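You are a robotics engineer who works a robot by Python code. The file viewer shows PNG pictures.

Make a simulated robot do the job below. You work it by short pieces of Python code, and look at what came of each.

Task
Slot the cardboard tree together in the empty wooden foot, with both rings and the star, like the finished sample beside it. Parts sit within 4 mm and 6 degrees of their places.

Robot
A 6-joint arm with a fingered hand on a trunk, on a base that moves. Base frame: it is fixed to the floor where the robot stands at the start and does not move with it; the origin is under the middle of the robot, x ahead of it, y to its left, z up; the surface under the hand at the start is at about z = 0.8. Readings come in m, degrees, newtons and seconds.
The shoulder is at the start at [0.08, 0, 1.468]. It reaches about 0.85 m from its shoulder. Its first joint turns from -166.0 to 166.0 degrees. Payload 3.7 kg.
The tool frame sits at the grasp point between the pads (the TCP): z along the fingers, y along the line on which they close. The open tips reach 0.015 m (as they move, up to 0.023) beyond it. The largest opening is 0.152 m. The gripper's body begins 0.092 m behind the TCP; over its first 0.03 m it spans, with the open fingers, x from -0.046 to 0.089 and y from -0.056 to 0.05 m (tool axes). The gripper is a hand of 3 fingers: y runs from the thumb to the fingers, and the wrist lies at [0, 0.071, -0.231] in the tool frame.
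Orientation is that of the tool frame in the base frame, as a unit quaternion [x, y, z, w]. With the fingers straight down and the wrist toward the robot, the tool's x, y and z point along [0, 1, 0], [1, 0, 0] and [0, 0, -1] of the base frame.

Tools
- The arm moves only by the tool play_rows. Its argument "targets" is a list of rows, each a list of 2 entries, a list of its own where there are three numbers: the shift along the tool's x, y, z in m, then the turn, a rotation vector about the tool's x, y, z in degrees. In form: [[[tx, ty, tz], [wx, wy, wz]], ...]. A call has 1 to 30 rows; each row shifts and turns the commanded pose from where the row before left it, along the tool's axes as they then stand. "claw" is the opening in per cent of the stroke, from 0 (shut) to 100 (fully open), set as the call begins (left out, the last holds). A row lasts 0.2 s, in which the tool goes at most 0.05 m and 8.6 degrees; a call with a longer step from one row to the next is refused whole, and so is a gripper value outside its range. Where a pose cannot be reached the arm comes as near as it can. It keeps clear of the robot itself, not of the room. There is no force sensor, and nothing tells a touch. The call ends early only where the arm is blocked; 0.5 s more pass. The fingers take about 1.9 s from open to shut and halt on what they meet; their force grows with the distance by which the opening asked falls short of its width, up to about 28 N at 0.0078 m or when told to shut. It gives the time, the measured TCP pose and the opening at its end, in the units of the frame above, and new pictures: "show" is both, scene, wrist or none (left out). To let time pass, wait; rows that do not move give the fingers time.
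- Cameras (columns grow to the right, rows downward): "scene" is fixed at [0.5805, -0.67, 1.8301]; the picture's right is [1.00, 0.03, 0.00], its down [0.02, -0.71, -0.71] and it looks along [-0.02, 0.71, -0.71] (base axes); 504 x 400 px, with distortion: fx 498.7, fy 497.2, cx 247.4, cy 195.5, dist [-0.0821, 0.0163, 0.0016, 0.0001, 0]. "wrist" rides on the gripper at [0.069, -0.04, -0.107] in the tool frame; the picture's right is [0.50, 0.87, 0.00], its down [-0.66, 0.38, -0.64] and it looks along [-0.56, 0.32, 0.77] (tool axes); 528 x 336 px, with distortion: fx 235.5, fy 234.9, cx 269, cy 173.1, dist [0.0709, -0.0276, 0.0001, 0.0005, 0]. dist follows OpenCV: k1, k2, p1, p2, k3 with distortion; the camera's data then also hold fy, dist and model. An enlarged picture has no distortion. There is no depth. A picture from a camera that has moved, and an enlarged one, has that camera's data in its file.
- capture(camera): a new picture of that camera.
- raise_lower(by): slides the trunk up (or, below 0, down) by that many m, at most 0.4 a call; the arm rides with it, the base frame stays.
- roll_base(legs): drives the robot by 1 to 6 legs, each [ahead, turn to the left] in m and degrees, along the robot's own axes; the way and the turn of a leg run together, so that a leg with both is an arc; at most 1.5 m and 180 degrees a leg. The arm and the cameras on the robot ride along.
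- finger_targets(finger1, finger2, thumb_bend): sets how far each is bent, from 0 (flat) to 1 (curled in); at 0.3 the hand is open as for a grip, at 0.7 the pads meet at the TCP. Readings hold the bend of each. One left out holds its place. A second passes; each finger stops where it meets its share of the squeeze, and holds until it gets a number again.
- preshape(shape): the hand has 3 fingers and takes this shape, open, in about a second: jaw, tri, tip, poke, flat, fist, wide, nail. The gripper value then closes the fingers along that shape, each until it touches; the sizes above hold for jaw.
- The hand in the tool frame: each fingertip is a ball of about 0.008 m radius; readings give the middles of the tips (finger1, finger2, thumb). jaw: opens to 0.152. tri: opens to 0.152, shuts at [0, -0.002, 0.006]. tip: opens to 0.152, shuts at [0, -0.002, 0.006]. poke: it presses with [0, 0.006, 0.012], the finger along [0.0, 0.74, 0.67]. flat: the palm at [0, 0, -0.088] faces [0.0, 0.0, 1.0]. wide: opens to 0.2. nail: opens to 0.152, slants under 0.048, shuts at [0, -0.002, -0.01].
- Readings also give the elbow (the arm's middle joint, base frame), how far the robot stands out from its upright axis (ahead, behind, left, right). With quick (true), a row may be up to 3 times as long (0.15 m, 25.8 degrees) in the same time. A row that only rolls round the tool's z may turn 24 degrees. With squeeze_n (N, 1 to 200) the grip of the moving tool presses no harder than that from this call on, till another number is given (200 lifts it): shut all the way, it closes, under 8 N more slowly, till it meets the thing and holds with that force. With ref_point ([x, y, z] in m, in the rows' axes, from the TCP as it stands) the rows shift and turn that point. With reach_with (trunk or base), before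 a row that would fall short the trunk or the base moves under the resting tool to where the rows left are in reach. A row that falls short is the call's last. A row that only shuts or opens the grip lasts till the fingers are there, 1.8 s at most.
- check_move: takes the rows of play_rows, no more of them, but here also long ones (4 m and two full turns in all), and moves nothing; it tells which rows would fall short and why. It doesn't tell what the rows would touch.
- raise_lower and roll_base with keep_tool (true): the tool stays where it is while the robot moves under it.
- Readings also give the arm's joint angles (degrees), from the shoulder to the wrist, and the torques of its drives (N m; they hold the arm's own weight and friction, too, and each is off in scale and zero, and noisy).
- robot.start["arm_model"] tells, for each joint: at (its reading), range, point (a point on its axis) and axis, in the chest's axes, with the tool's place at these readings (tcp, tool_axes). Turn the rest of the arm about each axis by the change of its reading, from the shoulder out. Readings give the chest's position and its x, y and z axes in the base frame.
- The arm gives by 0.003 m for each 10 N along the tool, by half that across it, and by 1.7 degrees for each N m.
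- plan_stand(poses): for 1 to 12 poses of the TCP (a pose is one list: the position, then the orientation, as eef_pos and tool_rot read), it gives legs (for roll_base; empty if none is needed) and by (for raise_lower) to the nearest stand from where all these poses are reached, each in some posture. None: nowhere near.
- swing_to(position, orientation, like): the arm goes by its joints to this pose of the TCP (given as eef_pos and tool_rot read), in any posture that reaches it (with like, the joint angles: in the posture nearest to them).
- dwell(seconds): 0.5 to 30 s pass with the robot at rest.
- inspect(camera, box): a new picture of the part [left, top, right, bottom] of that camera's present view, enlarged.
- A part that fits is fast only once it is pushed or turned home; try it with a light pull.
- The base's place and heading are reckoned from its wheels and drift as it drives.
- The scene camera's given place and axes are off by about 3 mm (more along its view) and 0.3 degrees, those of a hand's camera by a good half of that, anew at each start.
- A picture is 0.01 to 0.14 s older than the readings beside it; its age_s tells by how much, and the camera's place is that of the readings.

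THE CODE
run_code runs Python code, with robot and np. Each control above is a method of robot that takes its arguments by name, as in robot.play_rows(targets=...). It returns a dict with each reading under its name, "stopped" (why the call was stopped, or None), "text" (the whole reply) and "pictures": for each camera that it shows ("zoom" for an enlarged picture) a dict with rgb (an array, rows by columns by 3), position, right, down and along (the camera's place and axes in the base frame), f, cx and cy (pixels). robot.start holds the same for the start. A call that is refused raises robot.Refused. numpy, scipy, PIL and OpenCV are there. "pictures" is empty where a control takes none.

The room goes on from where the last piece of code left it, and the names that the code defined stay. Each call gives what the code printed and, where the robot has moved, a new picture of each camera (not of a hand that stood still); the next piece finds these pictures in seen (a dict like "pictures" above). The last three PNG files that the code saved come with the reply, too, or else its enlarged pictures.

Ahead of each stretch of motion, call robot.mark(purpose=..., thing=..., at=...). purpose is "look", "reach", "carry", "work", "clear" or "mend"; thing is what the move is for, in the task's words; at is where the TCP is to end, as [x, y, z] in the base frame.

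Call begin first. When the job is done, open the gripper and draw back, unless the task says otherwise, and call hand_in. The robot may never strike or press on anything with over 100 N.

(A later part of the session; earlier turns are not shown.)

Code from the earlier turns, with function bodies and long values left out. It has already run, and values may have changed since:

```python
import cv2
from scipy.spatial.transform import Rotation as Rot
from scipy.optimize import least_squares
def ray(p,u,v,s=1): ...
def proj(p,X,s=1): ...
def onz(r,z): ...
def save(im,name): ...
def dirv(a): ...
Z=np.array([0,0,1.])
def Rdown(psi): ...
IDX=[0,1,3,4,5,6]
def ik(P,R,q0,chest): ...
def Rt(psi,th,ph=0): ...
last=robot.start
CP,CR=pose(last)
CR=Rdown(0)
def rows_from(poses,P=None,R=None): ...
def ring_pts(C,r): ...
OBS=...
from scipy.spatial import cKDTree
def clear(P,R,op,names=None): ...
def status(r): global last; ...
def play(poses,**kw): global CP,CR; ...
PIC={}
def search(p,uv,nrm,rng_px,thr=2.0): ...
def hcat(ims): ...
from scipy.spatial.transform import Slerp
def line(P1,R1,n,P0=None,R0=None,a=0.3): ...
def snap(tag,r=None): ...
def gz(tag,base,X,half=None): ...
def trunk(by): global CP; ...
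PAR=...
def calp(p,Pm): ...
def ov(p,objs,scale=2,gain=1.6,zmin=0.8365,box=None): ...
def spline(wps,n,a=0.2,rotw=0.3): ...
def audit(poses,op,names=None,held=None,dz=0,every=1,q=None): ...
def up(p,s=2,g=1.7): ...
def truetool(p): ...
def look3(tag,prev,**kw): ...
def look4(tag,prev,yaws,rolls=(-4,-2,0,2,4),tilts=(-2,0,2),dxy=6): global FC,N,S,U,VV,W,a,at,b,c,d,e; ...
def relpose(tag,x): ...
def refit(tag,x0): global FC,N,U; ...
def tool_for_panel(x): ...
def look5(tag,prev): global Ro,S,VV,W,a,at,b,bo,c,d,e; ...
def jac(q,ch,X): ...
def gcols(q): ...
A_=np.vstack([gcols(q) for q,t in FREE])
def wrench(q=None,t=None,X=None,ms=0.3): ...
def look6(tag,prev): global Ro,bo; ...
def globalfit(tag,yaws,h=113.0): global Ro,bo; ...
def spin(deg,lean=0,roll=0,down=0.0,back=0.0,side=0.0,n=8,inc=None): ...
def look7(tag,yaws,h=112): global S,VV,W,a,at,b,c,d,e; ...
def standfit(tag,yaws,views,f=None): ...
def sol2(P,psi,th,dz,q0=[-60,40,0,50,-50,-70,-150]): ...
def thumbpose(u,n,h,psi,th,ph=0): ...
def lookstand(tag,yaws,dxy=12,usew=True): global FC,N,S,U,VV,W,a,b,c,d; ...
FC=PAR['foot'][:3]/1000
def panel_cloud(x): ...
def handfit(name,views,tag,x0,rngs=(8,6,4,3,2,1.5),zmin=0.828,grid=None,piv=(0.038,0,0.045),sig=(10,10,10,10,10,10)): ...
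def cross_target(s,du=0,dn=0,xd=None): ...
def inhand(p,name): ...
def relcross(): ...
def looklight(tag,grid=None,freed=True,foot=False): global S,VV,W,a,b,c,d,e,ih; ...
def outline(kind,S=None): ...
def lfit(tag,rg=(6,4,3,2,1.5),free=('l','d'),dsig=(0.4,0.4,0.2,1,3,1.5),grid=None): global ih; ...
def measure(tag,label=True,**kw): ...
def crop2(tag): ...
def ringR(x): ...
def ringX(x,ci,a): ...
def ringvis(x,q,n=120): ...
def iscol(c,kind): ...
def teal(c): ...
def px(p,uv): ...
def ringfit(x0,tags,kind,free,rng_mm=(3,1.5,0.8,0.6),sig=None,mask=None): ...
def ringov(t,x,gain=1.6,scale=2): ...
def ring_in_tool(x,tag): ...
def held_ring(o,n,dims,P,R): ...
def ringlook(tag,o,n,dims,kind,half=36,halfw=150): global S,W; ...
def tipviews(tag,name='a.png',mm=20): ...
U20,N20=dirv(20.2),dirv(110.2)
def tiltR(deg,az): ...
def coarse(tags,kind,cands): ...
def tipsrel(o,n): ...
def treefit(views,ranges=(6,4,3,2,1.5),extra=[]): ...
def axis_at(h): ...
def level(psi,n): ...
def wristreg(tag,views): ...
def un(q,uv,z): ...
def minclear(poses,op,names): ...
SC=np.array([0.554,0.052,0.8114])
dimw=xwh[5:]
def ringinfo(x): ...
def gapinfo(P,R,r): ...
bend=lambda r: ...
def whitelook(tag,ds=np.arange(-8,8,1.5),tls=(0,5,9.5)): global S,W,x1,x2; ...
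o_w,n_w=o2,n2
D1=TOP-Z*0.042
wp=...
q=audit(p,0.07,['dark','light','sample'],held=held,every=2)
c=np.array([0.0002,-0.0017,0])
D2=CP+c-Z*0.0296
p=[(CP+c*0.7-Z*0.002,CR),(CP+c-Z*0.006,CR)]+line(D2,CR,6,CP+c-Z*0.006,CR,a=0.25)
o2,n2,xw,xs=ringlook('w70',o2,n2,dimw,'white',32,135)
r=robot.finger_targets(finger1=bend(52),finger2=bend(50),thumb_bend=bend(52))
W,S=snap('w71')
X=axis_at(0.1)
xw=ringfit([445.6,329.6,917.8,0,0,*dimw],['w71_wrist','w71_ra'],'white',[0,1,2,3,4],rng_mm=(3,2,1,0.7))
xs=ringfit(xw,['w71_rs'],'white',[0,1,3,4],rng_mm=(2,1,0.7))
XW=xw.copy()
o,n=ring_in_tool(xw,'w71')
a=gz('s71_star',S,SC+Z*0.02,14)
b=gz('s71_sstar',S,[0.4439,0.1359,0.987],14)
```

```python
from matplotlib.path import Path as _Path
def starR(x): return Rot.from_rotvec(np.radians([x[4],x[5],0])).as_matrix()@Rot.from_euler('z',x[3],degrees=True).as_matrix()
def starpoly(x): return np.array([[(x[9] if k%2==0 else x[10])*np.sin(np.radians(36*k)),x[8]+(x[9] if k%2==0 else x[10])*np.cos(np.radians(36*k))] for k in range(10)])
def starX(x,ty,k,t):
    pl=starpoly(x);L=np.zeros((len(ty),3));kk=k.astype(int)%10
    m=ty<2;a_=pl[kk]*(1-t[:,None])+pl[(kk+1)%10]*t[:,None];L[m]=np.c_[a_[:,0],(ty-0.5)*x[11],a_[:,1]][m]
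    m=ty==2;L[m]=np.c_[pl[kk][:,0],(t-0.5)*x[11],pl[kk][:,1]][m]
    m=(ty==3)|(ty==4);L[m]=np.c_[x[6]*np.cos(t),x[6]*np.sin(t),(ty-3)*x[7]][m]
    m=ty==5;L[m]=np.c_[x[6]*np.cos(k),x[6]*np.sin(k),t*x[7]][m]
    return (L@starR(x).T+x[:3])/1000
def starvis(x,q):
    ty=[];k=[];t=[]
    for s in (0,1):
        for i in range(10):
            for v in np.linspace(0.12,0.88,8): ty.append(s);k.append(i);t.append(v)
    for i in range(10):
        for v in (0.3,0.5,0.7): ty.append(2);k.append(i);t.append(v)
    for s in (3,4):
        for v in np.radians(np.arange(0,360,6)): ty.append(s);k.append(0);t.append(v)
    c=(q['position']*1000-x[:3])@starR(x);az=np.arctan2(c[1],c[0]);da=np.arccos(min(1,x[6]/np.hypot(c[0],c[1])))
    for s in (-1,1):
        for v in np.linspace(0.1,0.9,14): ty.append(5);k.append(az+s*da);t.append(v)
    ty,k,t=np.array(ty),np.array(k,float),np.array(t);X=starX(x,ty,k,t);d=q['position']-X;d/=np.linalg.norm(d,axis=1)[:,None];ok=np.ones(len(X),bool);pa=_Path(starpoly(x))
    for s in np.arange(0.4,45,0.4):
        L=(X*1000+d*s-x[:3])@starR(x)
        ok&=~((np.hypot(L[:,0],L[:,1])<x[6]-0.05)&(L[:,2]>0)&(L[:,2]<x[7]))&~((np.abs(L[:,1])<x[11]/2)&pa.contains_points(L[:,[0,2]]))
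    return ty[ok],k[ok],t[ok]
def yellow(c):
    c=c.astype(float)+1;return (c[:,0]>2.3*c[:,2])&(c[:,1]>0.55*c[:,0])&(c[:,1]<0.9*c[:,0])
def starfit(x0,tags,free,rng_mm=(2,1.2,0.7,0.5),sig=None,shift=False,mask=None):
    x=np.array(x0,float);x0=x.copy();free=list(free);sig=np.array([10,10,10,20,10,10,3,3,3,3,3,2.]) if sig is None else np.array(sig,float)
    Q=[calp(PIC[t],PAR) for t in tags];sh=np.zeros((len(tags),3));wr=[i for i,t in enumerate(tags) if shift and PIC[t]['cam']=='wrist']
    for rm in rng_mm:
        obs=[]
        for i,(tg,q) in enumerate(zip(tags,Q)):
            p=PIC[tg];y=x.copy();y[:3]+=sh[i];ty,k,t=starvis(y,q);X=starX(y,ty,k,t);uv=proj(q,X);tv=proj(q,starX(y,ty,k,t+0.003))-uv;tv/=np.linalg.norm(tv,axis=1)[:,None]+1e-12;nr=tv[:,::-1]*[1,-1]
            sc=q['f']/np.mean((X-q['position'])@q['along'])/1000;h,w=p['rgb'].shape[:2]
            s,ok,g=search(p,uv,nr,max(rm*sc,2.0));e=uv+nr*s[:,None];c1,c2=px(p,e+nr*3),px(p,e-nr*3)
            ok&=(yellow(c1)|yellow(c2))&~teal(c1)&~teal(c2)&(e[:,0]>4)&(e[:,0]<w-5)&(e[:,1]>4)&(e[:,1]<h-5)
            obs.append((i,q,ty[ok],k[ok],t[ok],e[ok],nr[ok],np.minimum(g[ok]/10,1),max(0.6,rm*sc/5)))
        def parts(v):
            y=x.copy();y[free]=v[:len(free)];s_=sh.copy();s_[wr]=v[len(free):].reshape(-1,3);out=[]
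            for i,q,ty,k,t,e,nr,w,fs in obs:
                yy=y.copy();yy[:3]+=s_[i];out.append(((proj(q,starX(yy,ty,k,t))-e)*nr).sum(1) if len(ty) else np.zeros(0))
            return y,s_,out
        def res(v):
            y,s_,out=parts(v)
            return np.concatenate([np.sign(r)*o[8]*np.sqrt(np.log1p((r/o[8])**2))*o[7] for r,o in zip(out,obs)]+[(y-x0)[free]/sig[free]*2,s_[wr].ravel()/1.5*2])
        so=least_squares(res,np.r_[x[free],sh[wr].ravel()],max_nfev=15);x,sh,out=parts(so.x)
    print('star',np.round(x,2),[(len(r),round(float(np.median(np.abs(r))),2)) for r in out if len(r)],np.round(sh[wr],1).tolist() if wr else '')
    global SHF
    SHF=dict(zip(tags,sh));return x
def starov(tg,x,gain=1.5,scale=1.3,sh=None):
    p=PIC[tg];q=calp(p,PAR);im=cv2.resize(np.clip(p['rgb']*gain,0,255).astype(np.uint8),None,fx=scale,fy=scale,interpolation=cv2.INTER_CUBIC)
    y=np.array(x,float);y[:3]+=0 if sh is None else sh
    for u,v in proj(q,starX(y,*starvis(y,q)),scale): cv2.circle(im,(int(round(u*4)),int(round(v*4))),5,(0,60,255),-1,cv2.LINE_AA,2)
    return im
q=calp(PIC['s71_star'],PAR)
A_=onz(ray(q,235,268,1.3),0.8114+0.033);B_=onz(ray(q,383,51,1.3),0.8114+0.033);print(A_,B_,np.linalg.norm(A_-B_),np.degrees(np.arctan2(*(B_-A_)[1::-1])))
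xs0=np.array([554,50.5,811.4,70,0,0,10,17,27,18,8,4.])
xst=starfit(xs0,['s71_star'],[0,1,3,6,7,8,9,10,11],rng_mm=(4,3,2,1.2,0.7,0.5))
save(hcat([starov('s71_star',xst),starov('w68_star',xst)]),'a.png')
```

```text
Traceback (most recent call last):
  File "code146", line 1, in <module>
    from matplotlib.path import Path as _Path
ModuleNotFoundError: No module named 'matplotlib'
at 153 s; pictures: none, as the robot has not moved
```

```python
def starR(x): return Rot.from_rotvec(np.radians([x[4],x[5],0])).as_matrix()@Rot.from_euler('z',x[3],degrees=True).as_matrix()
def starpoly(x): return np.array([[(x[9] if k%2==0 else x[10])*np.sin(np.radians(36*k)),x[8]+(x[9] if k%2==0 else x[10])*np.cos(np.radians(36*k))] for k in range(10)])
def instar(x,u,h):
    r=np.hypot(u,h-x[8]);a_=np.abs((np.degrees(np.arctan2(u,h-x[8]))+36)%72-36);X_,Y_=r*np.cos(np.radians(a_)),r*np.sin(np.radians(a_))
    ex,ey=x[10]*np.cos(np.radians(36))-x[9],x[10]*np.sin(np.radians(36));return ex*Y_-ey*(X_-x[9])>0
def starX(x,ty,k,t):
    pl=starpoly(x);L=np.zeros((len(ty),3));kk=k.astype(int)%10
    m=ty<2;a_=pl[kk]*(1-t[:,None])+pl[(kk+1)%10]*t[:,None];L[m]=np.c_[a_[:,0],(ty-0.5)*x[11],a_[:,1]][m]
    m=ty==2;L[m]=np.c_[pl[kk][:,0],(t-0.5)*x[11],pl[kk][:,1]][m]
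    m=(ty==3)|(ty==4);L[m]=np.c_[x[6]*np.cos(t),x[6]*np.sin(t),(ty-3)*x[7]][m]
    m=ty==5;L[m]=np.c_[x[6]*np.cos(k),x[6]*np.sin(k),t*x[7]][m]
    return (L@starR(x).T+x[:3])/1000
def starvis(x,q):
    ty=[];k=[];t=[]
    for s in (0,1):
        for i in range(10):
            for v in np.linspace(0.12,0.88,8): ty.append(s);k.append(i);t.append(v)
    for i in range(10):
        for v in (0.3,0.5,0.7): ty.append(2);k.append(i);t.append(v)
    for s in (3,4):
        for v in np.radians(np.arange(0,360,6)): ty.append(s);k.append(0);t.append(v)
    c=(q['position']*1000-x[:3])@starR(x);az=np.arctan2(c[1],c[0]);da=np.arccos(min(1,x[6]/np.hypot(c[0],c[1])))
    for s in (-1,1):
        for v in np.linspace(0.1,0.9,14): ty.append(5);k.append(az+s*da);t.append(v)
    ty,k,t=np.array(ty),np.array(k,float),np.array(t);X=starX(x,ty,k,t);d=q['position']-X;d/=np.linalg.norm(d,axis=1)[:,None];ok=np.ones(len(X),bool);Rs=starR(x)
    for s in np.arange(0.4,45,0.4):
        L=(X*1000+d*s-x[:3])@Rs
        ok&=~((np.hypot(L[:,0],L[:,1])<x[6]-0.05)&(L[:,2]>0)&(L[:,2]<x[7]))&~((np.abs(L[:,1])<x[11]/2)&instar(x,L[:,0],L[:,2]))
    return ty[ok],k[ok],t[ok]
def yellow(c):
    c=c.astype(float)+1;return (c[:,0]>2.3*c[:,2])&(c[:,1]>0.55*c[:,0])&(c[:,1]<0.9*c[:,0])
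def starfit(x0,tags,free,rng_mm=(2,1.2,0.7,0.5),sig=None,shift=False):
    global SHF
    x=np.array(x0,float);x0=x.copy();free=list(free);sig=np.array([10,10,10,20,10,10,3,3,3,3,3,2.]) if sig is None else np.array(sig,float)
    Q=[calp(PIC[t],PAR) for t in tags];sh=np.zeros((len(tags),3));wr=[i for i,t in enumerate(tags) if shift and PIC[t]['cam']=='wrist']
    for rm in rng_mm:
        obs=[]
        for i,(tg,q) in enumerate(zip(tags,Q)):
            p=PIC[tg];y=x.copy();y[:3]+=sh[i];ty,k,t=starvis(y,q);X=starX(y,ty,k,t);uv=proj(q,X);tv=proj(q,starX(y,ty,k,t+0.003))-uv;tv/=np.linalg.norm(tv,axis=1)[:,None]+1e-12;nr=tv[:,::-1]*[1,-1]
            sc=q['f']/np.mean((X-q['position'])@q['along'])/1000;h,w=p['rgb'].shape[:2]
            s,ok,g=search(p,uv,nr,max(rm*sc,2.0));e=uv+nr*s[:,None];c1,c2=px(p,e+nr*3),px(p,e-nr*3)
            ok&=(yellow(c1)|yellow(c2))&~teal(c1)&~teal(c2)&(e[:,0]>4)&(e[:,0]<w-5)&(e[:,1]>4)&(e[:,1]<h-5)
            obs.append((i,q,ty[ok],k[ok],t[ok],e[ok],nr[ok],np.minimum(g[ok]/10,1),max(0.6,rm*sc/5)))
        def parts(v):
            y=x.copy();y[free]=v[:len(free)];s_=sh.copy();s_[wr]=v[len(free):].reshape(-1,3);out=[]
            for i,q,ty,k,t,e,nr,w,fs in obs:
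                yy=y.copy();yy[:3]+=s_[i];out.append(((proj(q,starX(yy,ty,k,t))-e)*nr).sum(1) if len(ty) else np.zeros(0))
            return y,s_,out
        def res(v):
            y,s_,out=parts(v)
            return np.concatenate([np.sign(r)*o[8]*np.sqrt(np.log1p((r/o[8])**2))*o[7] for r,o in zip(out,obs)]+[(y-x0)[free]/sig[free]*2,s_[wr].ravel()/1.5*2])
        so=least_squares(res,np.r_[x[free],sh[wr].ravel()],max_nfev=15);x,sh,out=parts(so.x)
    print('star',np.round(x,2),[(len(r),round(float(np.median(np.abs(r))),2)) for r in out if len(r)],np.round(sh[wr],1).tolist() if wr else '')
    SHF=dict(zip(tags,sh));return x
def starov(tg,x,gain=1.5,scale=1.3,sh=None):
    p=PIC[tg];q=calp(p,PAR);im=cv2.resize(np.clip(p['rgb']*gain,0,255).astype(np.uint8),None,fx=scale,fy=scale,interpolation=cv2.INTER_CUBIC)
    y=np.array(x,float);y[:3]+=0 if sh is None else sh
    for u,v in proj(q,starX(y,*starvis(y,q)),scale): cv2.circle(im,(int(round(u*4)),int(round(v*4))),5,(0,60,255),-1,cv2.LINE_AA,2)
    return im
q=calp(PIC['s71_star'],PAR)
A_=onz(ray(q,235,268,1.3),0.8114+0.033);B_=onz(ray(q,383,51,1.3),0.8114+0.033);print(A_,B_,np.linalg.norm(A_-B_),np.degrees(np.arctan2(*(B_-A_)[1::-1])))
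xs0=np.array([554,50.5,811.4,70,0,0,10,17,27,18,8,4.])
xst=starfit(xs0,['s71_star'],[0,1,3,6,7,8,9,10,11],rng_mm=(4,3,2,1.2,0.7,0.5))
save(hcat([starov('s71_star',xst),starov('w68_star',xst)]),'a.png')
```

```text
[0.5457 0.0372 0.8444] [0.5633 0.0711 0.8444] 0.0381785422758355 62.548158342057505
star [554.59  52.17 811.4   62.32   0.     0.    10.06  17.34  29.42  20.07
   9.06   3.94] [(175, 0.48)]
at 153 s; pictures: a.png
```

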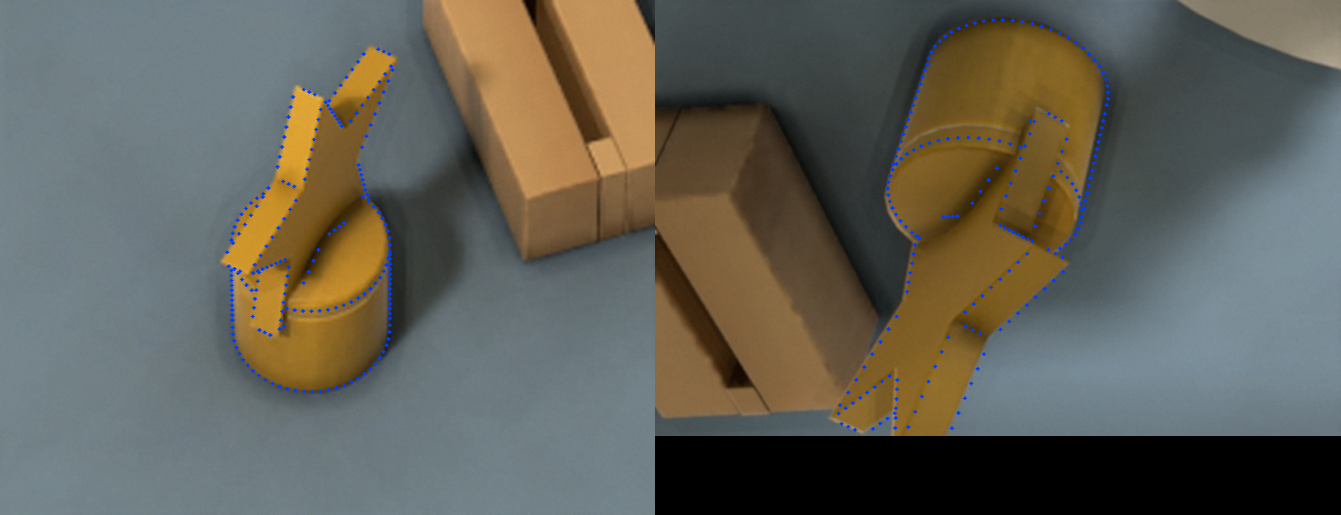

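```python
xst[7]=18.3
xst=starfit(xst,['s71_star','w68_star','w62_star'],[0,1,3,6,7,8,9,10,11],rng_mm=(1.2,0.7,0.5),shift=True);shw=dict(SHF)
xss=starfit(np.r_[443.9,135.9,961.6,-38.7,0,0,xst[6:]],['s71_sstar'],[0,1,3],rng_mm=(3,2,1.2,0.7,0.5))
xss2=starfit(np.r_[443.9,135.9,961.6,-38.7,0,0,xst[6:]],['s71_sstar'],[0,2,3],rng_mm=(3,2,1.2,0.7,0.5))
xss3=starfit(xss,['s71_sstar','w1_sample'],[0,1,2,3,4,5],rng_mm=(2,1.2,0.7,0.5))
print(PAR['sd'],PAR['l0'])
save(hcat([starov('s71_sstar',xss3),starov('w62_star',xst,sh=shw['w62_star'])]),'a.png')
gz('s71_top',S,axis_at(0.146),10);gz('w71_top',W,axis_at(0.146),44)
save(hcat([ov(PIC['s71_top'],['d','l'],1.3,1.8),ov(PIC['w71_top'],['d','l'],1.3,1.8)]),'b.png')
```

```text
star [554.59  51.86 811.4   62.17   0.     0.     9.8   18.8   29.77  20.14
   8.97   4.04] [(177, 0.47), (169, 0.32), (138, 0.34)] [[0.3, 0.1, -0.2], [-0.2, 0.2, 0.3]]
star [444.23 136.17 961.6  -38.62   0.     0.     9.8   18.8   29.77  20.14
   8.97   4.04] [(187, 0.49)] 
star [444.28 135.9  961.89 -38.62   0.     0.     9.8   18.8   29.77  20.14
   8.97   4.04] [(187, 0.49)] 
star [444.31 136.2  961.92 -38.43   0.48  -0.11   9.8   18.8   29.77  20.14
   8.97   4.04] [(187, 0.55), (115, 0.52)] 
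[443.9375 135.8933 821.3565 -38.7358  -0.0722  -0.0293] [585.6501  86.5103 810.8415 110.2079   0.0665   0.0277]
at 153 s; pictures: a.png, b.png
```

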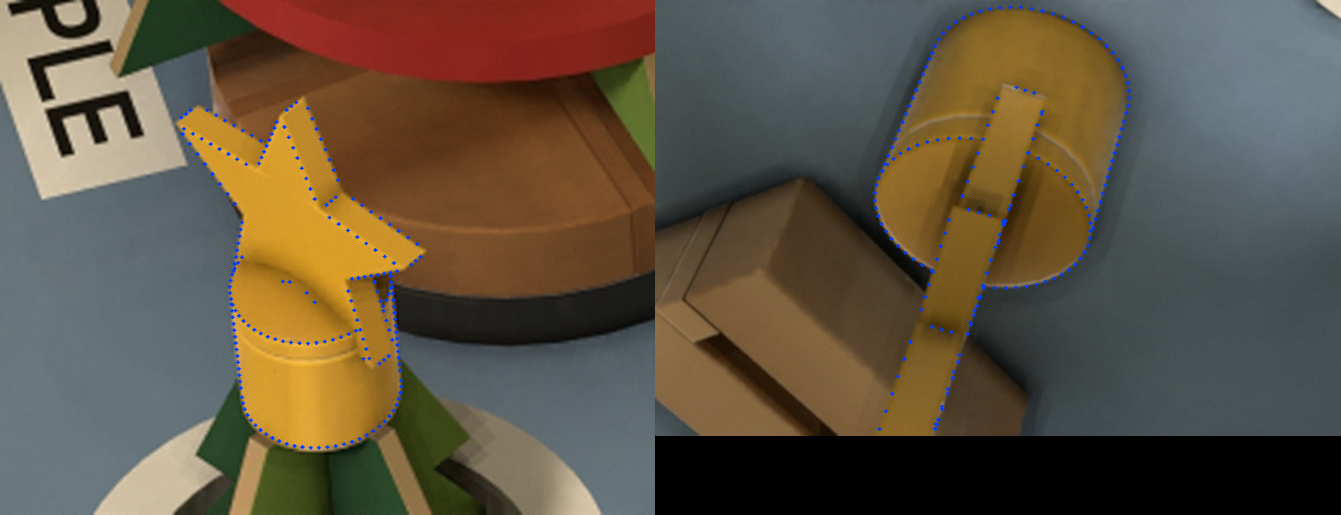

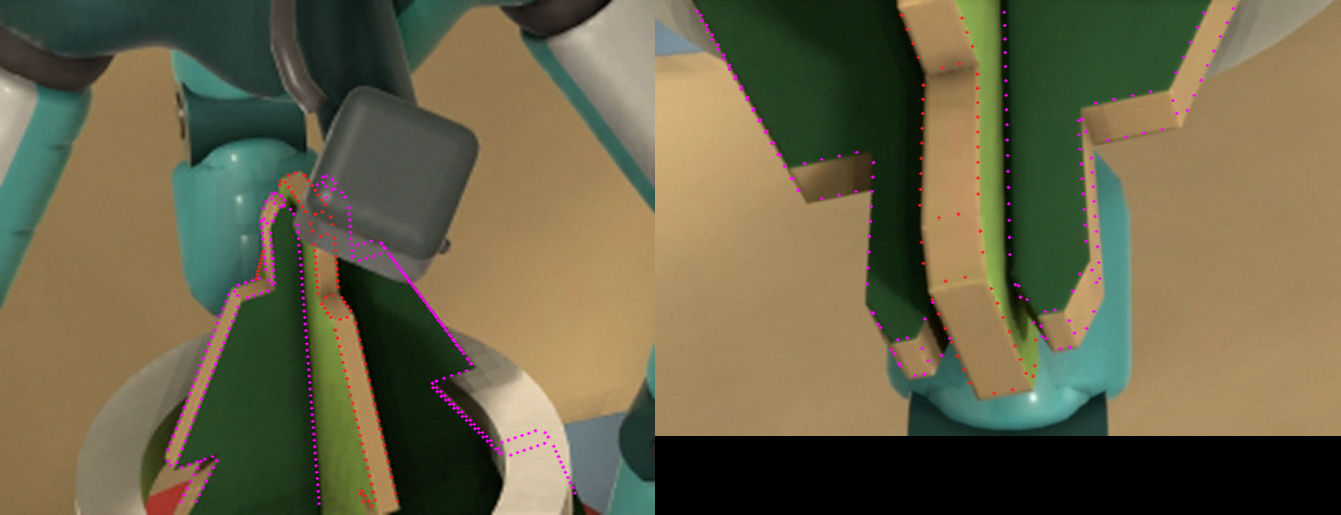

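```python
SC=np.array([0.5546,0.0519,0.8114]);ch=np.array(last['chest position'])
def starcloud(x):
    pl=starpoly(x);L=[np.r_[(pl[i]*(1-t)+pl[(i+1)%10]*t)[0],s*x[11]/2,(pl[i]*(1-t)+pl[(i+1)%10]*t)[1]] for i in range(10) for t in np.linspace(0,1,6)[:-1] for s in(-1,1)]
    L+=[np.r_[x[6]*dirv(a)[:2],z] for a in range(0,360,15) for z in np.linspace(0,x[7],6)]
    return (np.array(L)@starR(x).T+x[:3])/1000
OBS['star']=starcloud(xst)
OBS['white']=np.vstack([ring_pts(XW[:3]/1000+Z*z,r) for z in (0,0.004,0.008) for r in (0.0255,0.030,0.0346)])
OBS['stand']=np.array([np.array([0.5857,0.0865,0])+U20*u+N20*n+Z*z for u in np.linspace(-0.0125,0.0125,8) for n in np.linspace(-0.0205,0.0205,12) for z in (0.815,0.82,0.8265)])
T0=axis_at(0.154)
for dz in (0,0.02,0.04,0.06,0.08):
    q=np.array([-12,25,0,90,-20,-80,-140.]);o=[]
    for P,R in ((SC+Z*0.08,Rdown(152.2)),(SC+Z*0.0155,Rdown(152.2)),(np.array([0.555,0.18,1.01]),Rdown(140)),(T0+Z*0.03,Rdown(119)),(T0+Z*0.002,Rdown(119)),(T0+Z*0.065,Rdown(119)),(T0+Z*0.09+np.array([-0.03,0,0]),Rt(135,0,0))):
        q,e=ik(P,R,q,ch+Z*dz);o.append((np.round(q[IDX]).astype(int).tolist(),round(float(e),4)))
    print(dz,o)
for op in (0.036,0.042,0.048): print(op,[clear(SC+Z*z,Rdown(152.2),op,['star','stand','sample']) for z in (0.0155,0.03,0.042,0.055)])
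```

```text
0 [([-12, 23, 91, -24, -82, -144], 0.0), ([-12, 21, 80, -26, -71, -139], 0.0), ([-28, 41, 87, -38, -106, -130], 0.0), ([-50, 47, 66, -46, -115, -96], 0.0466), ([-49, 45, 66, -45, -115, -92], 0.0332), ([-50, 49, 68, -50, -115, -101], 0.062), ([-55, 41, 92, -55, -115, -120], 0.0557)]
0.02 [([-12, 23, 88, -25, -79, -143], 0.0), ([-12, 21, 76, -26, -67, -137], 0.0), ([-28, 39, 86, -38, -104, -128], 0.0), ([-50, 46, 66, -45, -115, -93], 0.0372), ([-50, 44, 65, -44, -115, -90], 0.0231), ([-50, 48, 67, -48, -115, -98], 0.0534), ([-54, 40, 91, -53, -115, -117], 0.0483)]
0.04 [([-12, 22, 85, -25, -75, -141], 0.0), ([-12, 21, 72, -27, -63, -135], 0.0), ([-28, 37, 84, -37, -101, -126], 0.0), ([-49, 45, 65, -44, -115, -91], 0.0272), ([-50, 43, 65, -43, -115, -87], 0.0125), ([-50, 47, 66, -46, -115, -95], 0.0443), ([-54, 39, 89, -51, -115, -114], 0.0402)]
0.06 [([-12, 21, 81, -26, -72, -139], 0.0), ([-12, 22, 66, -29, -59, -132], 0.0), ([-28, 36, 82, -37, -99, -124], 0.0), ([-50, 43, 65, -43, -115, -88], 0.0168), ([-50, 41, 64, -42, -115, -85], 0.0016), ([-49, 46, 66, -45, -115, -93], 0.0347), ([-53, 38, 88, -49, -115, -111], 0.0317)]
0.08 [([-12, 21, 77, -26, -68, -137], 0.0), ([-12, 23, 61, -30, -54, -129], 0.0), ([-28, 35, 79, -37, -96, -122], 0.0), ([-50, 42, 64, -42, -115, -86], 0.006), ([-50, 41, 61, -41, -112, -82], 0.0), ([-49, 44, 65, -44, -115, -90], 0.0246), ([-53, 37, 86, -47, -115, -109], 0.0226)]
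0.036 [{'sample': 21, 'star': 6, 'stand': 9, 'wall': 206, 'mat': -3}, {'sample': 33, 'star': 6, 'stand': 13, 'wall': 206, 'mat': 12}, {'sample': 43, 'star': 2, 'stand': 20, 'wall': 206, 'mat': 24}, {'sample': 51, 'star': 8, 'stand': 30, 'wall': 206, 'mat': 37}]
0.042 [{'sample': 21, 'star': 9, 'stand': 8, 'wall': 205, 'mat': -3}, {'sample': 33, 'star': 8, 'stand': 12, 'wall': 205, 'mat': 12}, {'sample': 43, 'star': 4, 'stand': 19, 'wall': 205, 'mat': 24}, {'sample': 50, 'star': 9, 'stand': 29, 'wall': 205, 'mat': 37}]
0.048 [{'sample': 21, 'star': 12, 'stand': 7, 'wall': 204, 'mat': -3}, {'sample': 33, 'star': 10, 'stand': 11, 'wall': 204, 'mat': 12}, {'sample': 43, 'star': 7, 'stand': 18, 'wall': 204, 'mat': 24}, {'sample': 50, 'star': 11, 'stand': 29, 'wall': 204, 'mat': 37}]
at 153 s; pictures: none, as the robot has not moved
```

```python
for dz in (0.10,0.115,0.13):
    q=np.array([-12,25,0,90,-20,-80,-140.]);o=[]
    for P,R in ((SC+Z*0.08,Rdown(152.2)),(SC+Z*0.0155,Rdown(152.2)),(np.array([0.555,0.18,1.01]),Rdown(140)),(T0+Z*0.035+np.array([0.05,-0.04,0]),Rdown(124)),(T0+Z*0.03,Rdown(119)),(T0+Z*0.002,Rdown(119)),(T0+Z*0.05,Rdown(119)),(T0+Z*0.075,tiltR(6,215)@Rdown(125))):
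        q,e=ik(P,R,q,ch+Z*dz);o.append((np.round(q[IDX]).astype(int).tolist(),round(float(e),4)))
    print(dz,o)
print(last['text'])
```

```text
0.1 [([-12, 21, 73, -27, -64, -135], 0.0), ([-12, 24, 54, -32, -50, -126], 0.0), ([-28, 34, 77, -37, -93, -120], 0.0), ([-43, 41, 64, -42, -107, -93], 0.0), ([-50, 41, 63, -41, -114, -83], 0.0), ([-50, 41, 57, -40, -109, -79], 0.0), ([-50, 42, 64, -42, -115, -86], 0.006), ([-51, 37, 80, -45, -115, -93], 0.0027)]
0.115 [([-12, 22, 69, -28, -61, -133], 0.0), ([-12, 26, 48, -35, -46, -122], 0.0), ([-28, 33, 75, -37, -91, -118], 0.0), ([-43, 41, 61, -41, -105, -91], 0.0), ([-50, 41, 60, -40, -111, -81], 0.0), ([-50, 41, 54, -39, -107, -77], 0.0), ([-50, 41, 63, -41, -114, -84], 0.0), ([-51, 36, 78, -44, -114, -91], 0.0)]
0.13 [([-12, 22, 65, -29, -58, -131], 0.0), ([-12, 28, 40, -38, -41, -117], 0.0), ([-28, 33, 72, -37, -88, -116], 0.0), ([-43, 41, 58, -41, -102, -89], 0.0), ([-50, 41, 57, -39, -109, -79], 0.0), ([-50, 41, 50, -38, -104, -74], 0.0), ([-50, 41, 61, -40, -112, -81], 0.0), ([-51, 35, 76, -44, -112, -89], 0.0)]
t: 153.5
eef_pos: [0.4395, 0.3398, 0.929]
tool_rot: [-0.603, 0.798, 0.016, -0.005]
grip_width: 0.0778
shape: fingers
bend: [0.46, 0.54, 0.46]
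fingertips: [[0.0455, 0.0274, 0.0058], [-0.0331, 0.0186, 0.0071], [-0.0003, -0.0544, 0.0064]]
joint angles: [-49.8, 32.7, 0.0, 84.3, -34.3, -97.1, -124.5]
joint torques: [0.79, 15.8, -0.13, 5.25, -0.5, 0.3, -0.02]
elbow: [0.2175, 0.1631, 1.0761]
trunk travel left (down, up): [-0.703, 0.137]
robot x, y, heading: [0.0019, -0.0011, -0.2]
stands out: [0.525, 0.268, 0.413, 0.304]
chest position: [0.0004, 0.0003, 1.3435]
chest axes: [[1.0, 0.0, 0.0], [0.0, 1.0, -0.0001], [0.0, 0.0001, 1.0]]
at 153 s; pictures: none, as the robot has not moved
```

```python
RS=Rdown(152.2);HS=SC+Z*0.066-np.array([0.0012,-0.001,0])
C1=CP+Z*0.078
wp=[(C1,CR),(np.array([0.50,0.29,1.018]),Rdown(161)),(np.array([0.565,0.17,1.005]),Rdown(156)),(np.array([0.568,0.075,0.945]),RS),(HS+Z*0.02+np.array([0.002,0.002,0]),RS),(HS,RS)]
p=spline(wp,19,0.28);dense=spline(wp,70,0.28)
mc=minclear(dense,0.046,['dark','light','sample','star','white']);mc2=minclear(dense[:25],0.085,['dark','light','sample','white']);print(mc,mc2)
audit(p,0.046,['dark','sample','star'],dz=0.078,every=3)
assert min(mc['dark'],mc['light'],mc['sample'],mc2['dark'],mc2['light'],mc2['sample'])>12
robot.mark(purpose='clear',thing='white ring',at=[float(v) for v in C1])
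r=trunk(0.078);assert r['stopped'] is None
W,S=snap('w72');gz('s72_t',S,FC+Z*0.075,38)
xs=ringfit(XW,['s72_t'],'white',[0,1,3,4],rng_mm=(2,1,0.7));assert np.linalg.norm(xs[:2]-XW[:2])<2
robot.mark(purpose='reach',thing='star',at=[float(v) for v in HS])
play(p,claw=30,squeeze_n=200)
W,S=snap('w73');PAR['w73']=np.zeros(6);gz('w73_star',W,SC+Z*0.025,60);print(last['fingertips'],last['shape'])
xh=starfit(xst,['w73_star'],[0,1,2,3],rng_mm=(3,2,1.2,0.7,0.5))
def star_in_tool(x,tag):
    P,R=truetool(PIC[tag+'_wrist']);o=R.T@(x[:3]/1000-P)*1000;Rr=R.T@starR(x)
    print('star base in tool',np.round(o,2),'axis tilt',np.round(np.degrees(Rr[:2,2]),2),'plate dir in tool %.2f'%(np.degrees(np.arctan2(Rr[1,0],Rr[0,0]))%360),'| world offset',np.round(x[:3]-P*1000,2));return o,Rr
o,Rr=star_in_tool(xh,'w73')
save(hcat([starov('w73_star',xh),up(PIC['s72_t'],1.3,1.6)]),'a.png')
```

```text
{'sample': 51, 'dark': 23, 'star': 19, 'light': 24, 'white': 66, 'wall': 146, 'mat': 48} {'sample': 67, 'dark': 37, 'light': 38, 'white': 66, 'wall': 152, 'mat': 177}
0 [0.443 0.337 1.009] {'sample': 136, 'dark': 25, 'star': 305, 'wall': 202, 'mat': 178}  [ -50   33   84  -35  -97 -125] 
3 [0.476 0.313 1.016] {'sample': 117, 'dark': 31, 'star': 281, 'wall': 180, 'mat': 186}  [ -45   34   83  -35  -95 -127] 
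6 [0.53  0.251 1.016] {'sample': 73, 'dark': 87, 'star': 226, 'wall': 154, 'mat': 186}  [ -36   35   82  -32  -92 -132] 
9 [0.565 0.171 1.005] {'sample': 55, 'dark': 151, 'star': 161, 'wall': 151, 'mat': 175}  [ -25   33   83  -29  -87 -137] 
12 [0.568 0.092 0.963] {'sample': 74, 'dark': 202, 'star': 89, 'wall': 178, 'mat': 133}  [ -16   27   84  -27  -81 -139] 
15 [0.556 0.056 0.902] {'sample': 61, 'dark': 225, 'star': 34, 'wall': 201, 'mat': 72}  [ -12   22   79  -26  -70 -138] 
18 [0.553 0.053 0.877] {'sample': 51, 'dark': 225, 'star': 19, 'wall': 205, 'mat': 48}  [ -12   21   75  -27  -66 -136] 
max step 0.03156321617650051 1.2935993828986554
stopped None t 155.0 pos [0.4408 0.3391 1.0079] err mm [ 0.5  0.2 -0.1] rot err [ 0.11  0.14 -0.05] w 0.0782 q [-49.8, 32.9, 0.0, 84.6, -34.3, -97.6, -124.9] chest [-0.0004, 0.0004, 1.4178]
white [445.63 328.91 917.78  -0.14   0.17  34.64  25.49   7.98] [(172, 0.16)]
stopped None t 159.2 pos [0.5539 0.0525 0.8769] err mm [ 0.5 -0.4 -0.5] rot err [0.1  0.06 0.06] w 0.0438 q [-11.6, 21.2, 0.0, 75.6, -26.2, -66.2, -136.5] chest [-0.0004, 0.0002, 1.4178]
[[0.027, 0.0149, 0.0065], [-0.0254, 0.015, 0.0069], [0.0, -0.0317, 0.0067]] jaw
star [555.04  52.41 812.81  62.09   0.     0.     9.8   18.8   29.77  20.14
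   8.97   4.04] [(158, 0.32)] 
star base in tool [-0.92 -0.28 64.58] axis tilt [-0.12  0.17] plate dir in tool 180.20 | world offset [  0.58   0.89 -64.57]
at 159 s; pictures: scene, wrist, a.png
```

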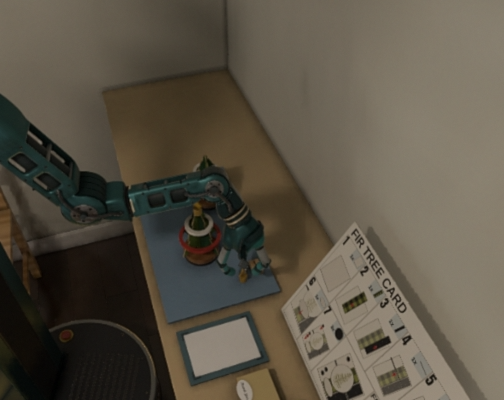

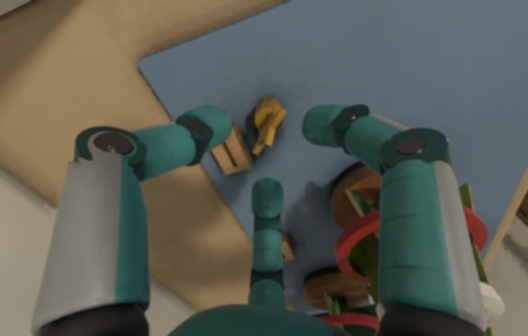

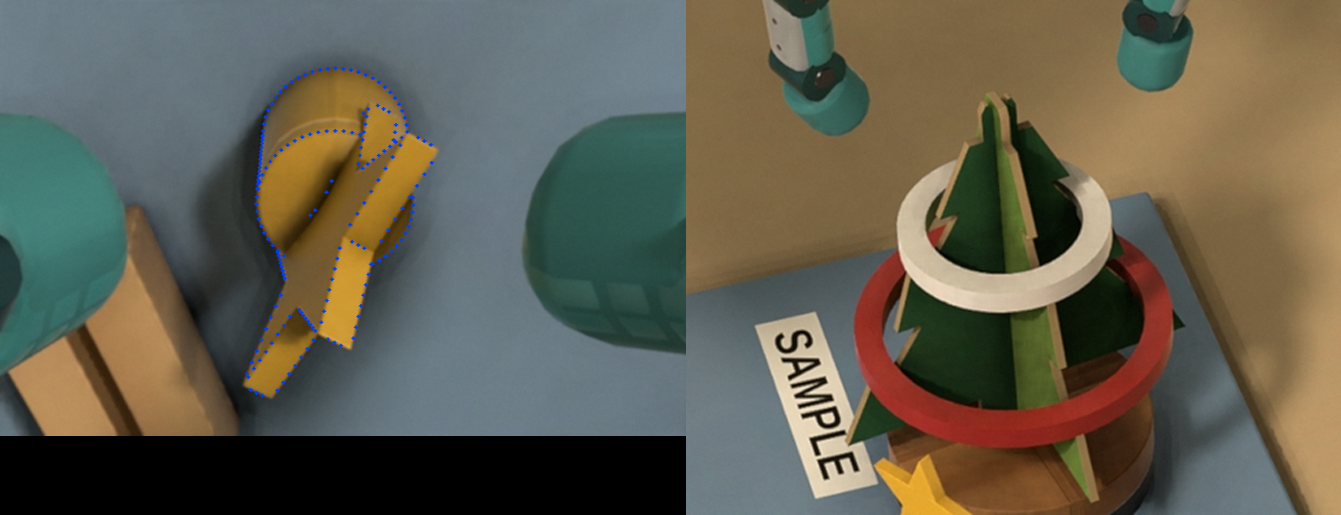

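```python
G=CP+np.array([0.0003,0.0009,-0.0492])
robot.mark(purpose='reach',thing='star',at=[float(v) for v in G])
play(line(G,CR,7,a=0.35))
W,S=snap('w74');PAR['w74']=np.zeros(6);gz('w74_star',W,SC+Z*0.025,75);print(last['fingertips']);wrench()
xh=starfit(xh,['w74_star'],[0,1,2,3],rng_mm=(3,2,1.2,0.7,0.5));o,Rr=star_in_tool(xh,'w74')
gz('s74_star',S,SC+Z*0.02,18)
save(hcat([starov('w74_star',xh),starov('s74_star',xst)]),'a.png')
```

```text
stopped None t 160.9 pos [0.5533 0.0511 0.8283] err mm [-0.4 -2.7  0.1] rot err [0.2  0.12 0.06] w 0.0438 q [-11.6, 22.4, 0.0, 62.9, -29.2, -56.1, -130.5] chest [-0.0003, 0.0003, 1.4178]
[[0.027, 0.0149, 0.0065], [-0.0254, 0.015, 0.0069], [0.0, -0.0317, 0.0067]]
hand pushes: U -0.0 N -0.6 Z 0.0 | moments U 0.09 N -0.07 Z 0.12
star [554.76  52.8  811.8   62.15   0.     0.     9.8   18.8   29.77  20.14
   8.97   4.04] [(125, 0.37)] 
star base in tool [-0.03  0.25 15.55] axis tilt [-0.04  0.1 ] plate dir in tool 180.14 | world offset [ -0.23   0.17 -15.55]
at 161 s; pictures: scene, wrist, a.png
```

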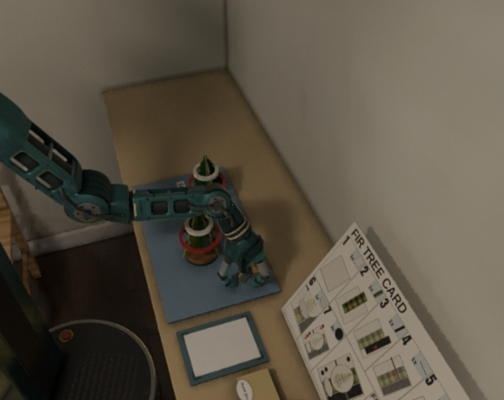

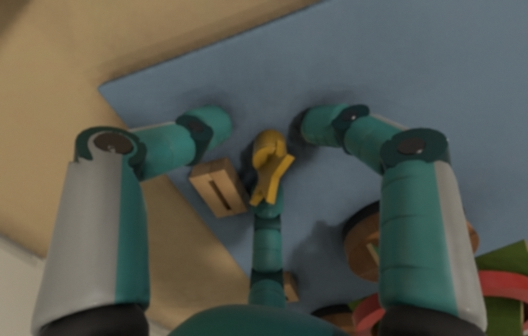

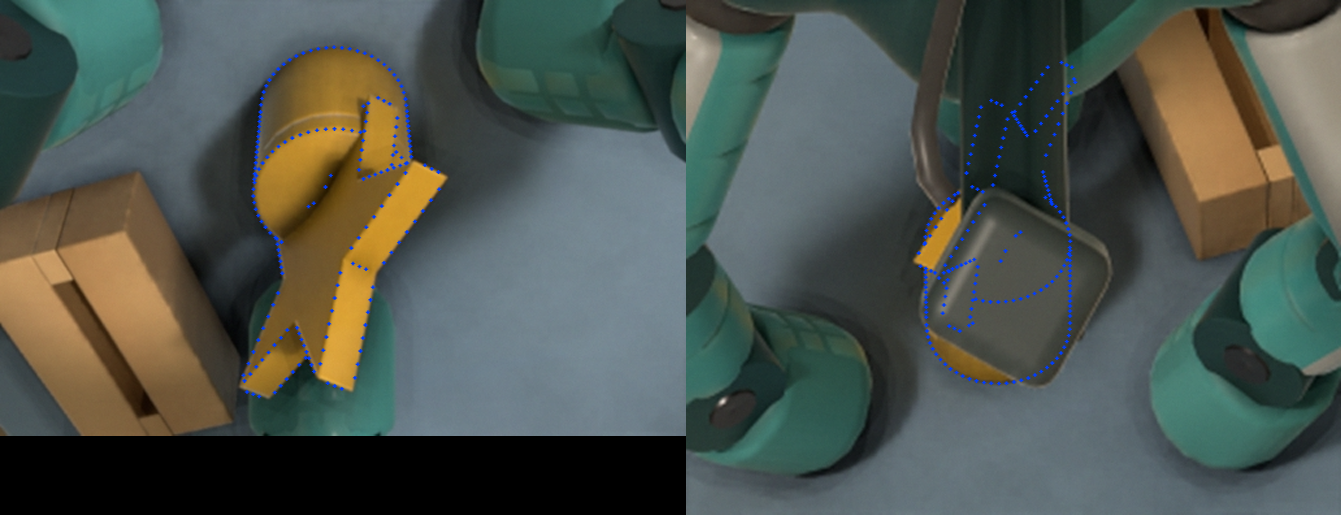

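```python
robot.mark(purpose='reach',thing='star',at=[float(v) for v in CP])
play([(CP.copy(),CR.copy())],claw=6.8,squeeze_n=5)
W,S=snap('w75');PAR['w75']=np.zeros(6);gz('w75_star',W,SC+Z*0.025,75);T=np.array(last['fingertips']);print(T,np.linalg.norm(T[:,:2],axis=1));wrench()
xh=starfit(xh,['w75_star'],[0,1,2,3,4,5],rng_mm=(4,3,2,1.2,0.7,0.5));o_s,R_s=star_in_tool(xh,'w75');tipsrel(o_s,R_s[:,2])
save(hcat([starov('w75_star',xh),up(PIC['w75_star'],1.3,1.7)]),'a.png')
```

```text
stopped None t 161.9 pos [0.5533 0.051  0.8285] err mm [-0.4 -2.8  0.3] rot err [0.1  0.06 0.06] w 0.0137 q [-11.6, 22.4, 0.0, 63.0, -29.2, -56.1, -130.5] chest [-0.0004, 0.0003, 1.4178]
[[ 0.0137  0.0084  0.0062]
 [-0.0138  0.0076  0.0056]
 [ 0.0008 -0.0146  0.0062]] [0.0161 0.0158 0.0146]
hand pushes: U 0.0 N -0.2 Z 0.1 | moments U 0.02 N 0.00 Z 0.01
star [554.51  52.25 813.17  61.6    0.57   2.77   9.8   18.8   29.77  20.14
   8.97   4.04] [(112, 0.34)] 
star base in tool [ 0.52  0.26 14.3 ] axis tilt [-0.85 -2.64] plate dir in tool 180.68 | world offset [ -0.47  -0.31 -14.3 ]
tips: r from ring axis [15.8 16.2 14.5] height over its bottom [7.5 8.6 8.8]
at 162 s; pictures: scene, wrist, a.png
```

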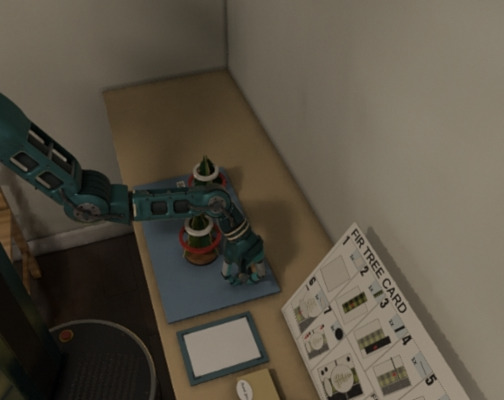

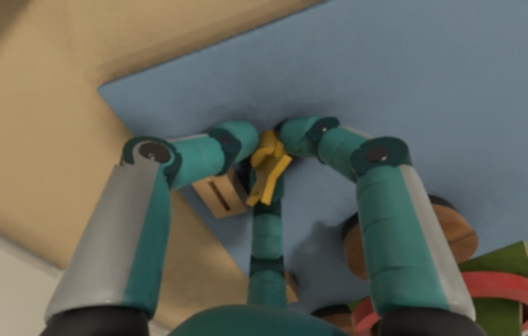

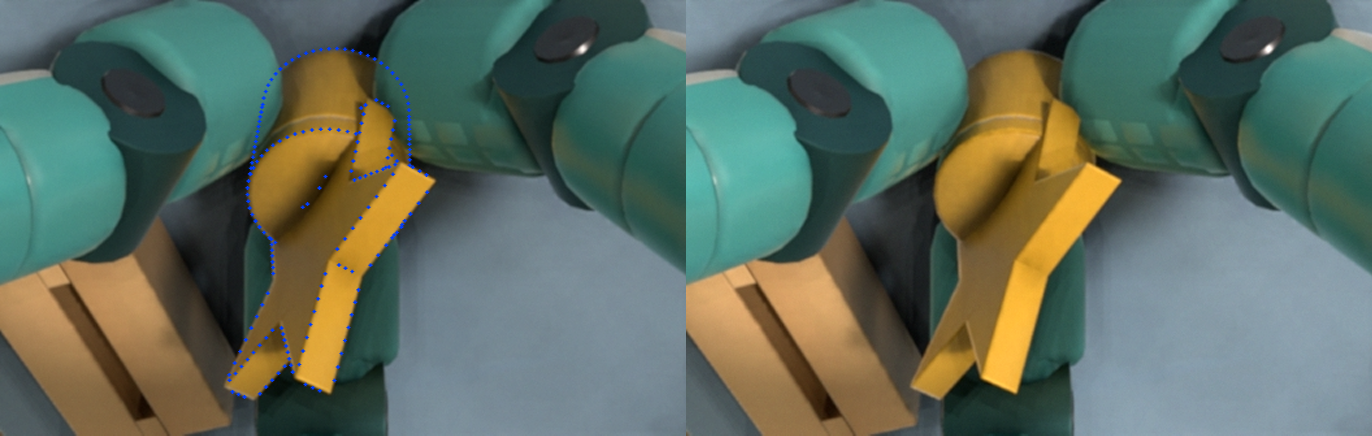

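```python
def held_star(o,Rr,P,R):
    Rw=R@Rr;zz=Rw[:,2];rv=np.cross(Z,zz);rv*=np.arcsin(np.linalg.norm(rv))/max(np.linalg.norm(rv),1e-9);Ry=Rot.from_rotvec(rv).as_matrix().T@Rw
    return np.r_[P*1000+R@o,np.degrees(np.arctan2(Ry[1,0],Ry[0,0])),np.degrees(rv[:2]),xst[6:]]
def starlook(tag,o,Rr,scene=True,half=18):
    global W,S
    W,S=snap(tag);PAR[tag]=np.zeros(6);x=held_star(o,Rr,*truetool(W));gz(tag+'_star',W,x[:3]/1000+Z*0.022,72);gz(tag+'_ss',S,x[:3]/1000+Z*0.012,half)
    x=starfit(x,[tag+'_star'],[0,1,2,3,4,5],rng_mm=(3,2,1.2,0.7,0.5),sig=[3,3,1,10,5,5,1,1,1,1,1,1]);o,Rr=star_in_tool(x,tag)
    save(hcat([starov(tag+'_star',x),starov(tag+'_ss',x)]),'a.png');return o,Rr,x
robot.mark(purpose='carry',thing='star',at=[0.446,0.33,0.978])
r=trunk(0.055)
o2,R2,xh=starlook('w76',o_s,R_s);print(last['fingertips'],last['text'].split('trunk travel')[1][:40]);wrench()
```

```text
stopped None t 163.2 pos [0.5548 0.0527 0.8833] err mm [ 1.1 -1.1  0.1] rot err [0.1  0.06 0.06] w 0.015 q [-11.7, 22.6, 0.0, 62.2, -29.4, -55.6, -130.1] chest [0.0006, 0.0008, 1.4738]
star [554.12  52.71 868.14  61.33   0.96   3.93   9.8   18.8   29.77  20.14
   8.97   4.04] [(122, 0.48)] 
star base in tool [-0.2   1.   14.55] axis tilt [-1.1  -3.75] plate dir in tool 180.95 | world offset [ -0.81   0.69 -14.55]
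[[0.0137, 0.0084, 0.0062], [-0.0138, 0.0076, 0.0056], [0.0008, -0.0146, 0.0062]]  left (down, up): [-0.836, 0.004]
robot 
hand pushes: U -1.2 N 0.8 Z 1.3 | moments U 0.02 N -0.07 Z 0.10
at 163 s; pictures: scene, wrist, a.png
```

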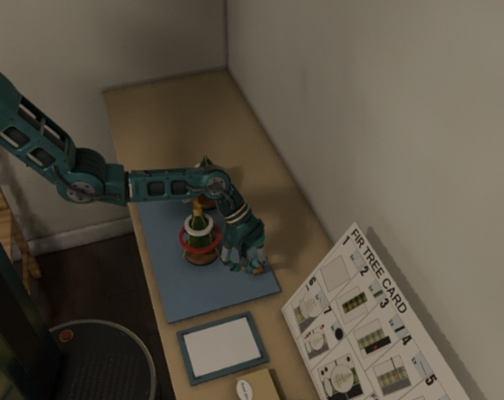

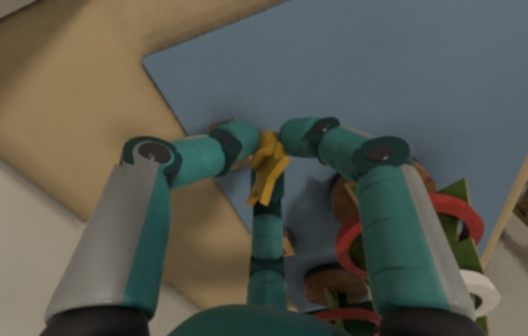

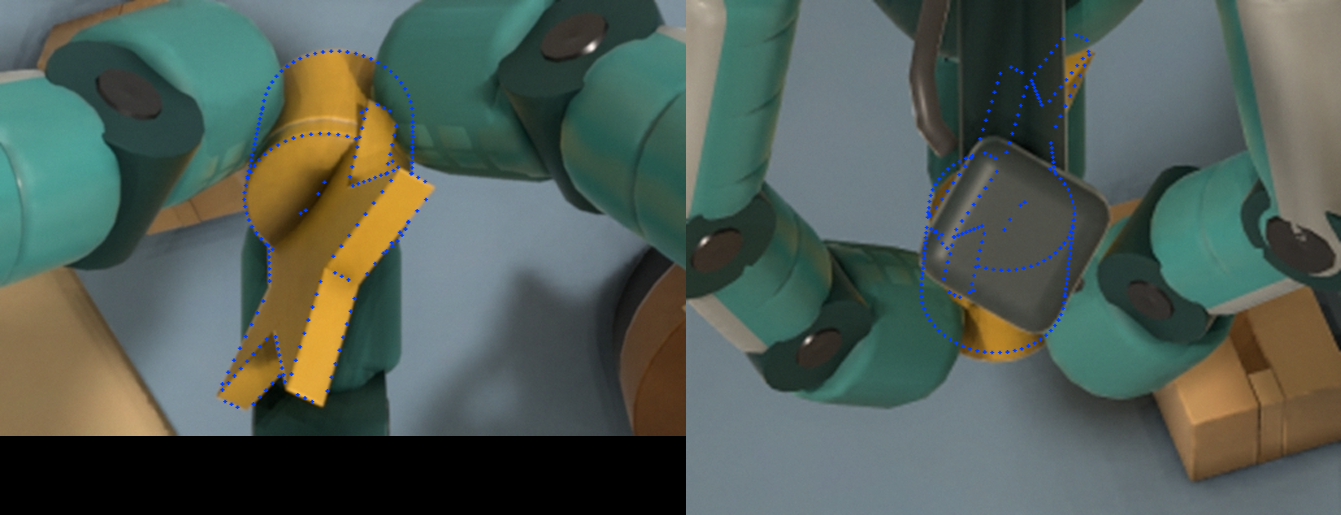

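```python
o_s,R_s=o2,R2;ch=np.array(last['chest position'])
zt=gz('s76_t',S,FC+Z*0.08,38)
YAW=29.0
def tool_for_star(B,o,Rr,yaw=YAW,axis=Z):
    Rw=Rot.from_rotvec(np.cross(Z,axis)).as_matrix()@Rot.from_euler('z',yaw,degrees=True).as_matrix();R=Rw@Rr.T;return B-R@o/1000,R
BI=np.array([0.001,-0.0008,0.0])
Pq,RT=tool_for_star(axis_at(0.154)+Z*0.009,o_s,R_s);TOP=Pq-BI
heldS=(starcloud(np.r_[0,0,0,0,0,0,xst[6:]])@R_s.T)+o_s/1000
sl=Slerp([0,1],Rot.from_matrix([CR,RT]));Rs=lambda t:sl(t).as_matrix()
wp=[(CP,CR),(np.array([0.565,0.085,0.955]),Rs(0.1)),(np.array([0.56,0.185,1.005]),Rs(0.4)),(np.array([0.50,0.285,TOP[2]+0.012]),Rs(0.8)),(TOP+np.array([0.012,-0.009,0.007]),Rs(0.98)),(TOP,RT)]
p=spline(wp,21,0.3);dense=spline(wp,80,0.3)
audit(p,0.015,['dark','light','sample'],held=heldS,every=3)
print(minclear(dense,0.015,['dark','light','sample','white']),min(min(cKDTree(OBS[k]).query(heldS@R_.T+P_)[0].min() for k in('dark','light','sample')) for P_,R_ in dense))
q,e=ik(TOP,RT,[-50,41,0,57,-39,-109,-79],ch);print(q,e,ik(TOP-Z*0.023,RT,q,ch),ik(TOP+Z*0.03,RT,q,ch))
print(robot.check_move(targets=rows_from(p))['text'])
```

```text
0 [0.554 0.054 0.886] {'sample': 57, 'dark': 228, 'light': 184, 'wall': 208, 'mat': 56} {'sample': 70, 'dark': 282, 'light': 227} [ -12   22   63  -30  -56 -130] 
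3 [0.561 0.065 0.92 ] {'sample': 74, 'dark': 226, 'light': 191, 'wall': 199, 'mat': 91} {'sample': 78, 'dark': 277, 'light': 225} [ -13   23   69  -29  -64 -131] 
6 [0.565 0.104 0.971] {'sample': 60, 'dark': 199, 'light': 186, 'wall': 185, 'mat': 142} {'sample': 87, 'dark': 245, 'light': 210} [ -19   26   75  -32  -76 -128] 
9 [0.561 0.179 1.004] {'sample': 50, 'dark': 156, 'light': 152, 'wall': 170, 'mat': 174} {'sample': 92, 'dark': 179, 'light': 163} [ -28   33   70  -38  -86 -115] 
12 [0.533 0.245 1.01 ] {'sample': 84, 'dark': 104, 'light': 98, 'wall': 167, 'mat': 180} {'sample': 107, 'dark': 112, 'light': 105} [ -37   38   63  -42  -94 -100] 
15 [0.485 0.3   1.011] {'sample': 117, 'dark': 39, 'light': 34, 'wall': 188, 'mat': 180} {'sample': 138, 'dark': 43, 'light': 40} [ -46   40   58  -44 -103  -86] 
18 [0.451 0.326 1.004] {'sample': 123, 'dark': 13, 'light': 15, 'wall': 208, 'mat': 173} {'sample': 160, 'dark': 15, 'light': 15} [ -51   40   56  -43 -108  -78] 
20 [0.445 0.33  1.   ] {'sample': 124, 'dark': 11, 'light': 12, 'wall': 212, 'mat': 169} {'sample': 162, 'dark': 11, 'light': 10} [ -52   41   54  -43 -108  -77] 
max step 0.028379346219913146 2.826870401654557
{'sample': 45, 'dark': 11, 'light': 12, 'white': 58, 'wall': 163, 'mat': 54} 0.010326717450280382
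[ -51.6863   40.513     0.       54.4334  -42.848  -107.6909  -76.7474] 3.3056607907468502e-12 (array([ -51.6861,   41.1085,    0.    ,   48.2561,  -41.7964, -103.5624,
        -72.8459]), np.float64(2.525828832924253e-10)) (array([ -51.6864,   40.5826,    0.    ,   60.8122,  -44.4717, -112.3587,
        -81.4844]), np.float64(2.68258282547657e-12))
every row is in reach
fingertips at the last pose, as now bent (base frame): [[0.43, 0.329, 0.993], [0.454, 0.343, 0.993], [0.453, 0.316, 0.995]]
at 163 s; pictures: scene, wrist, 664_zoom.png
```

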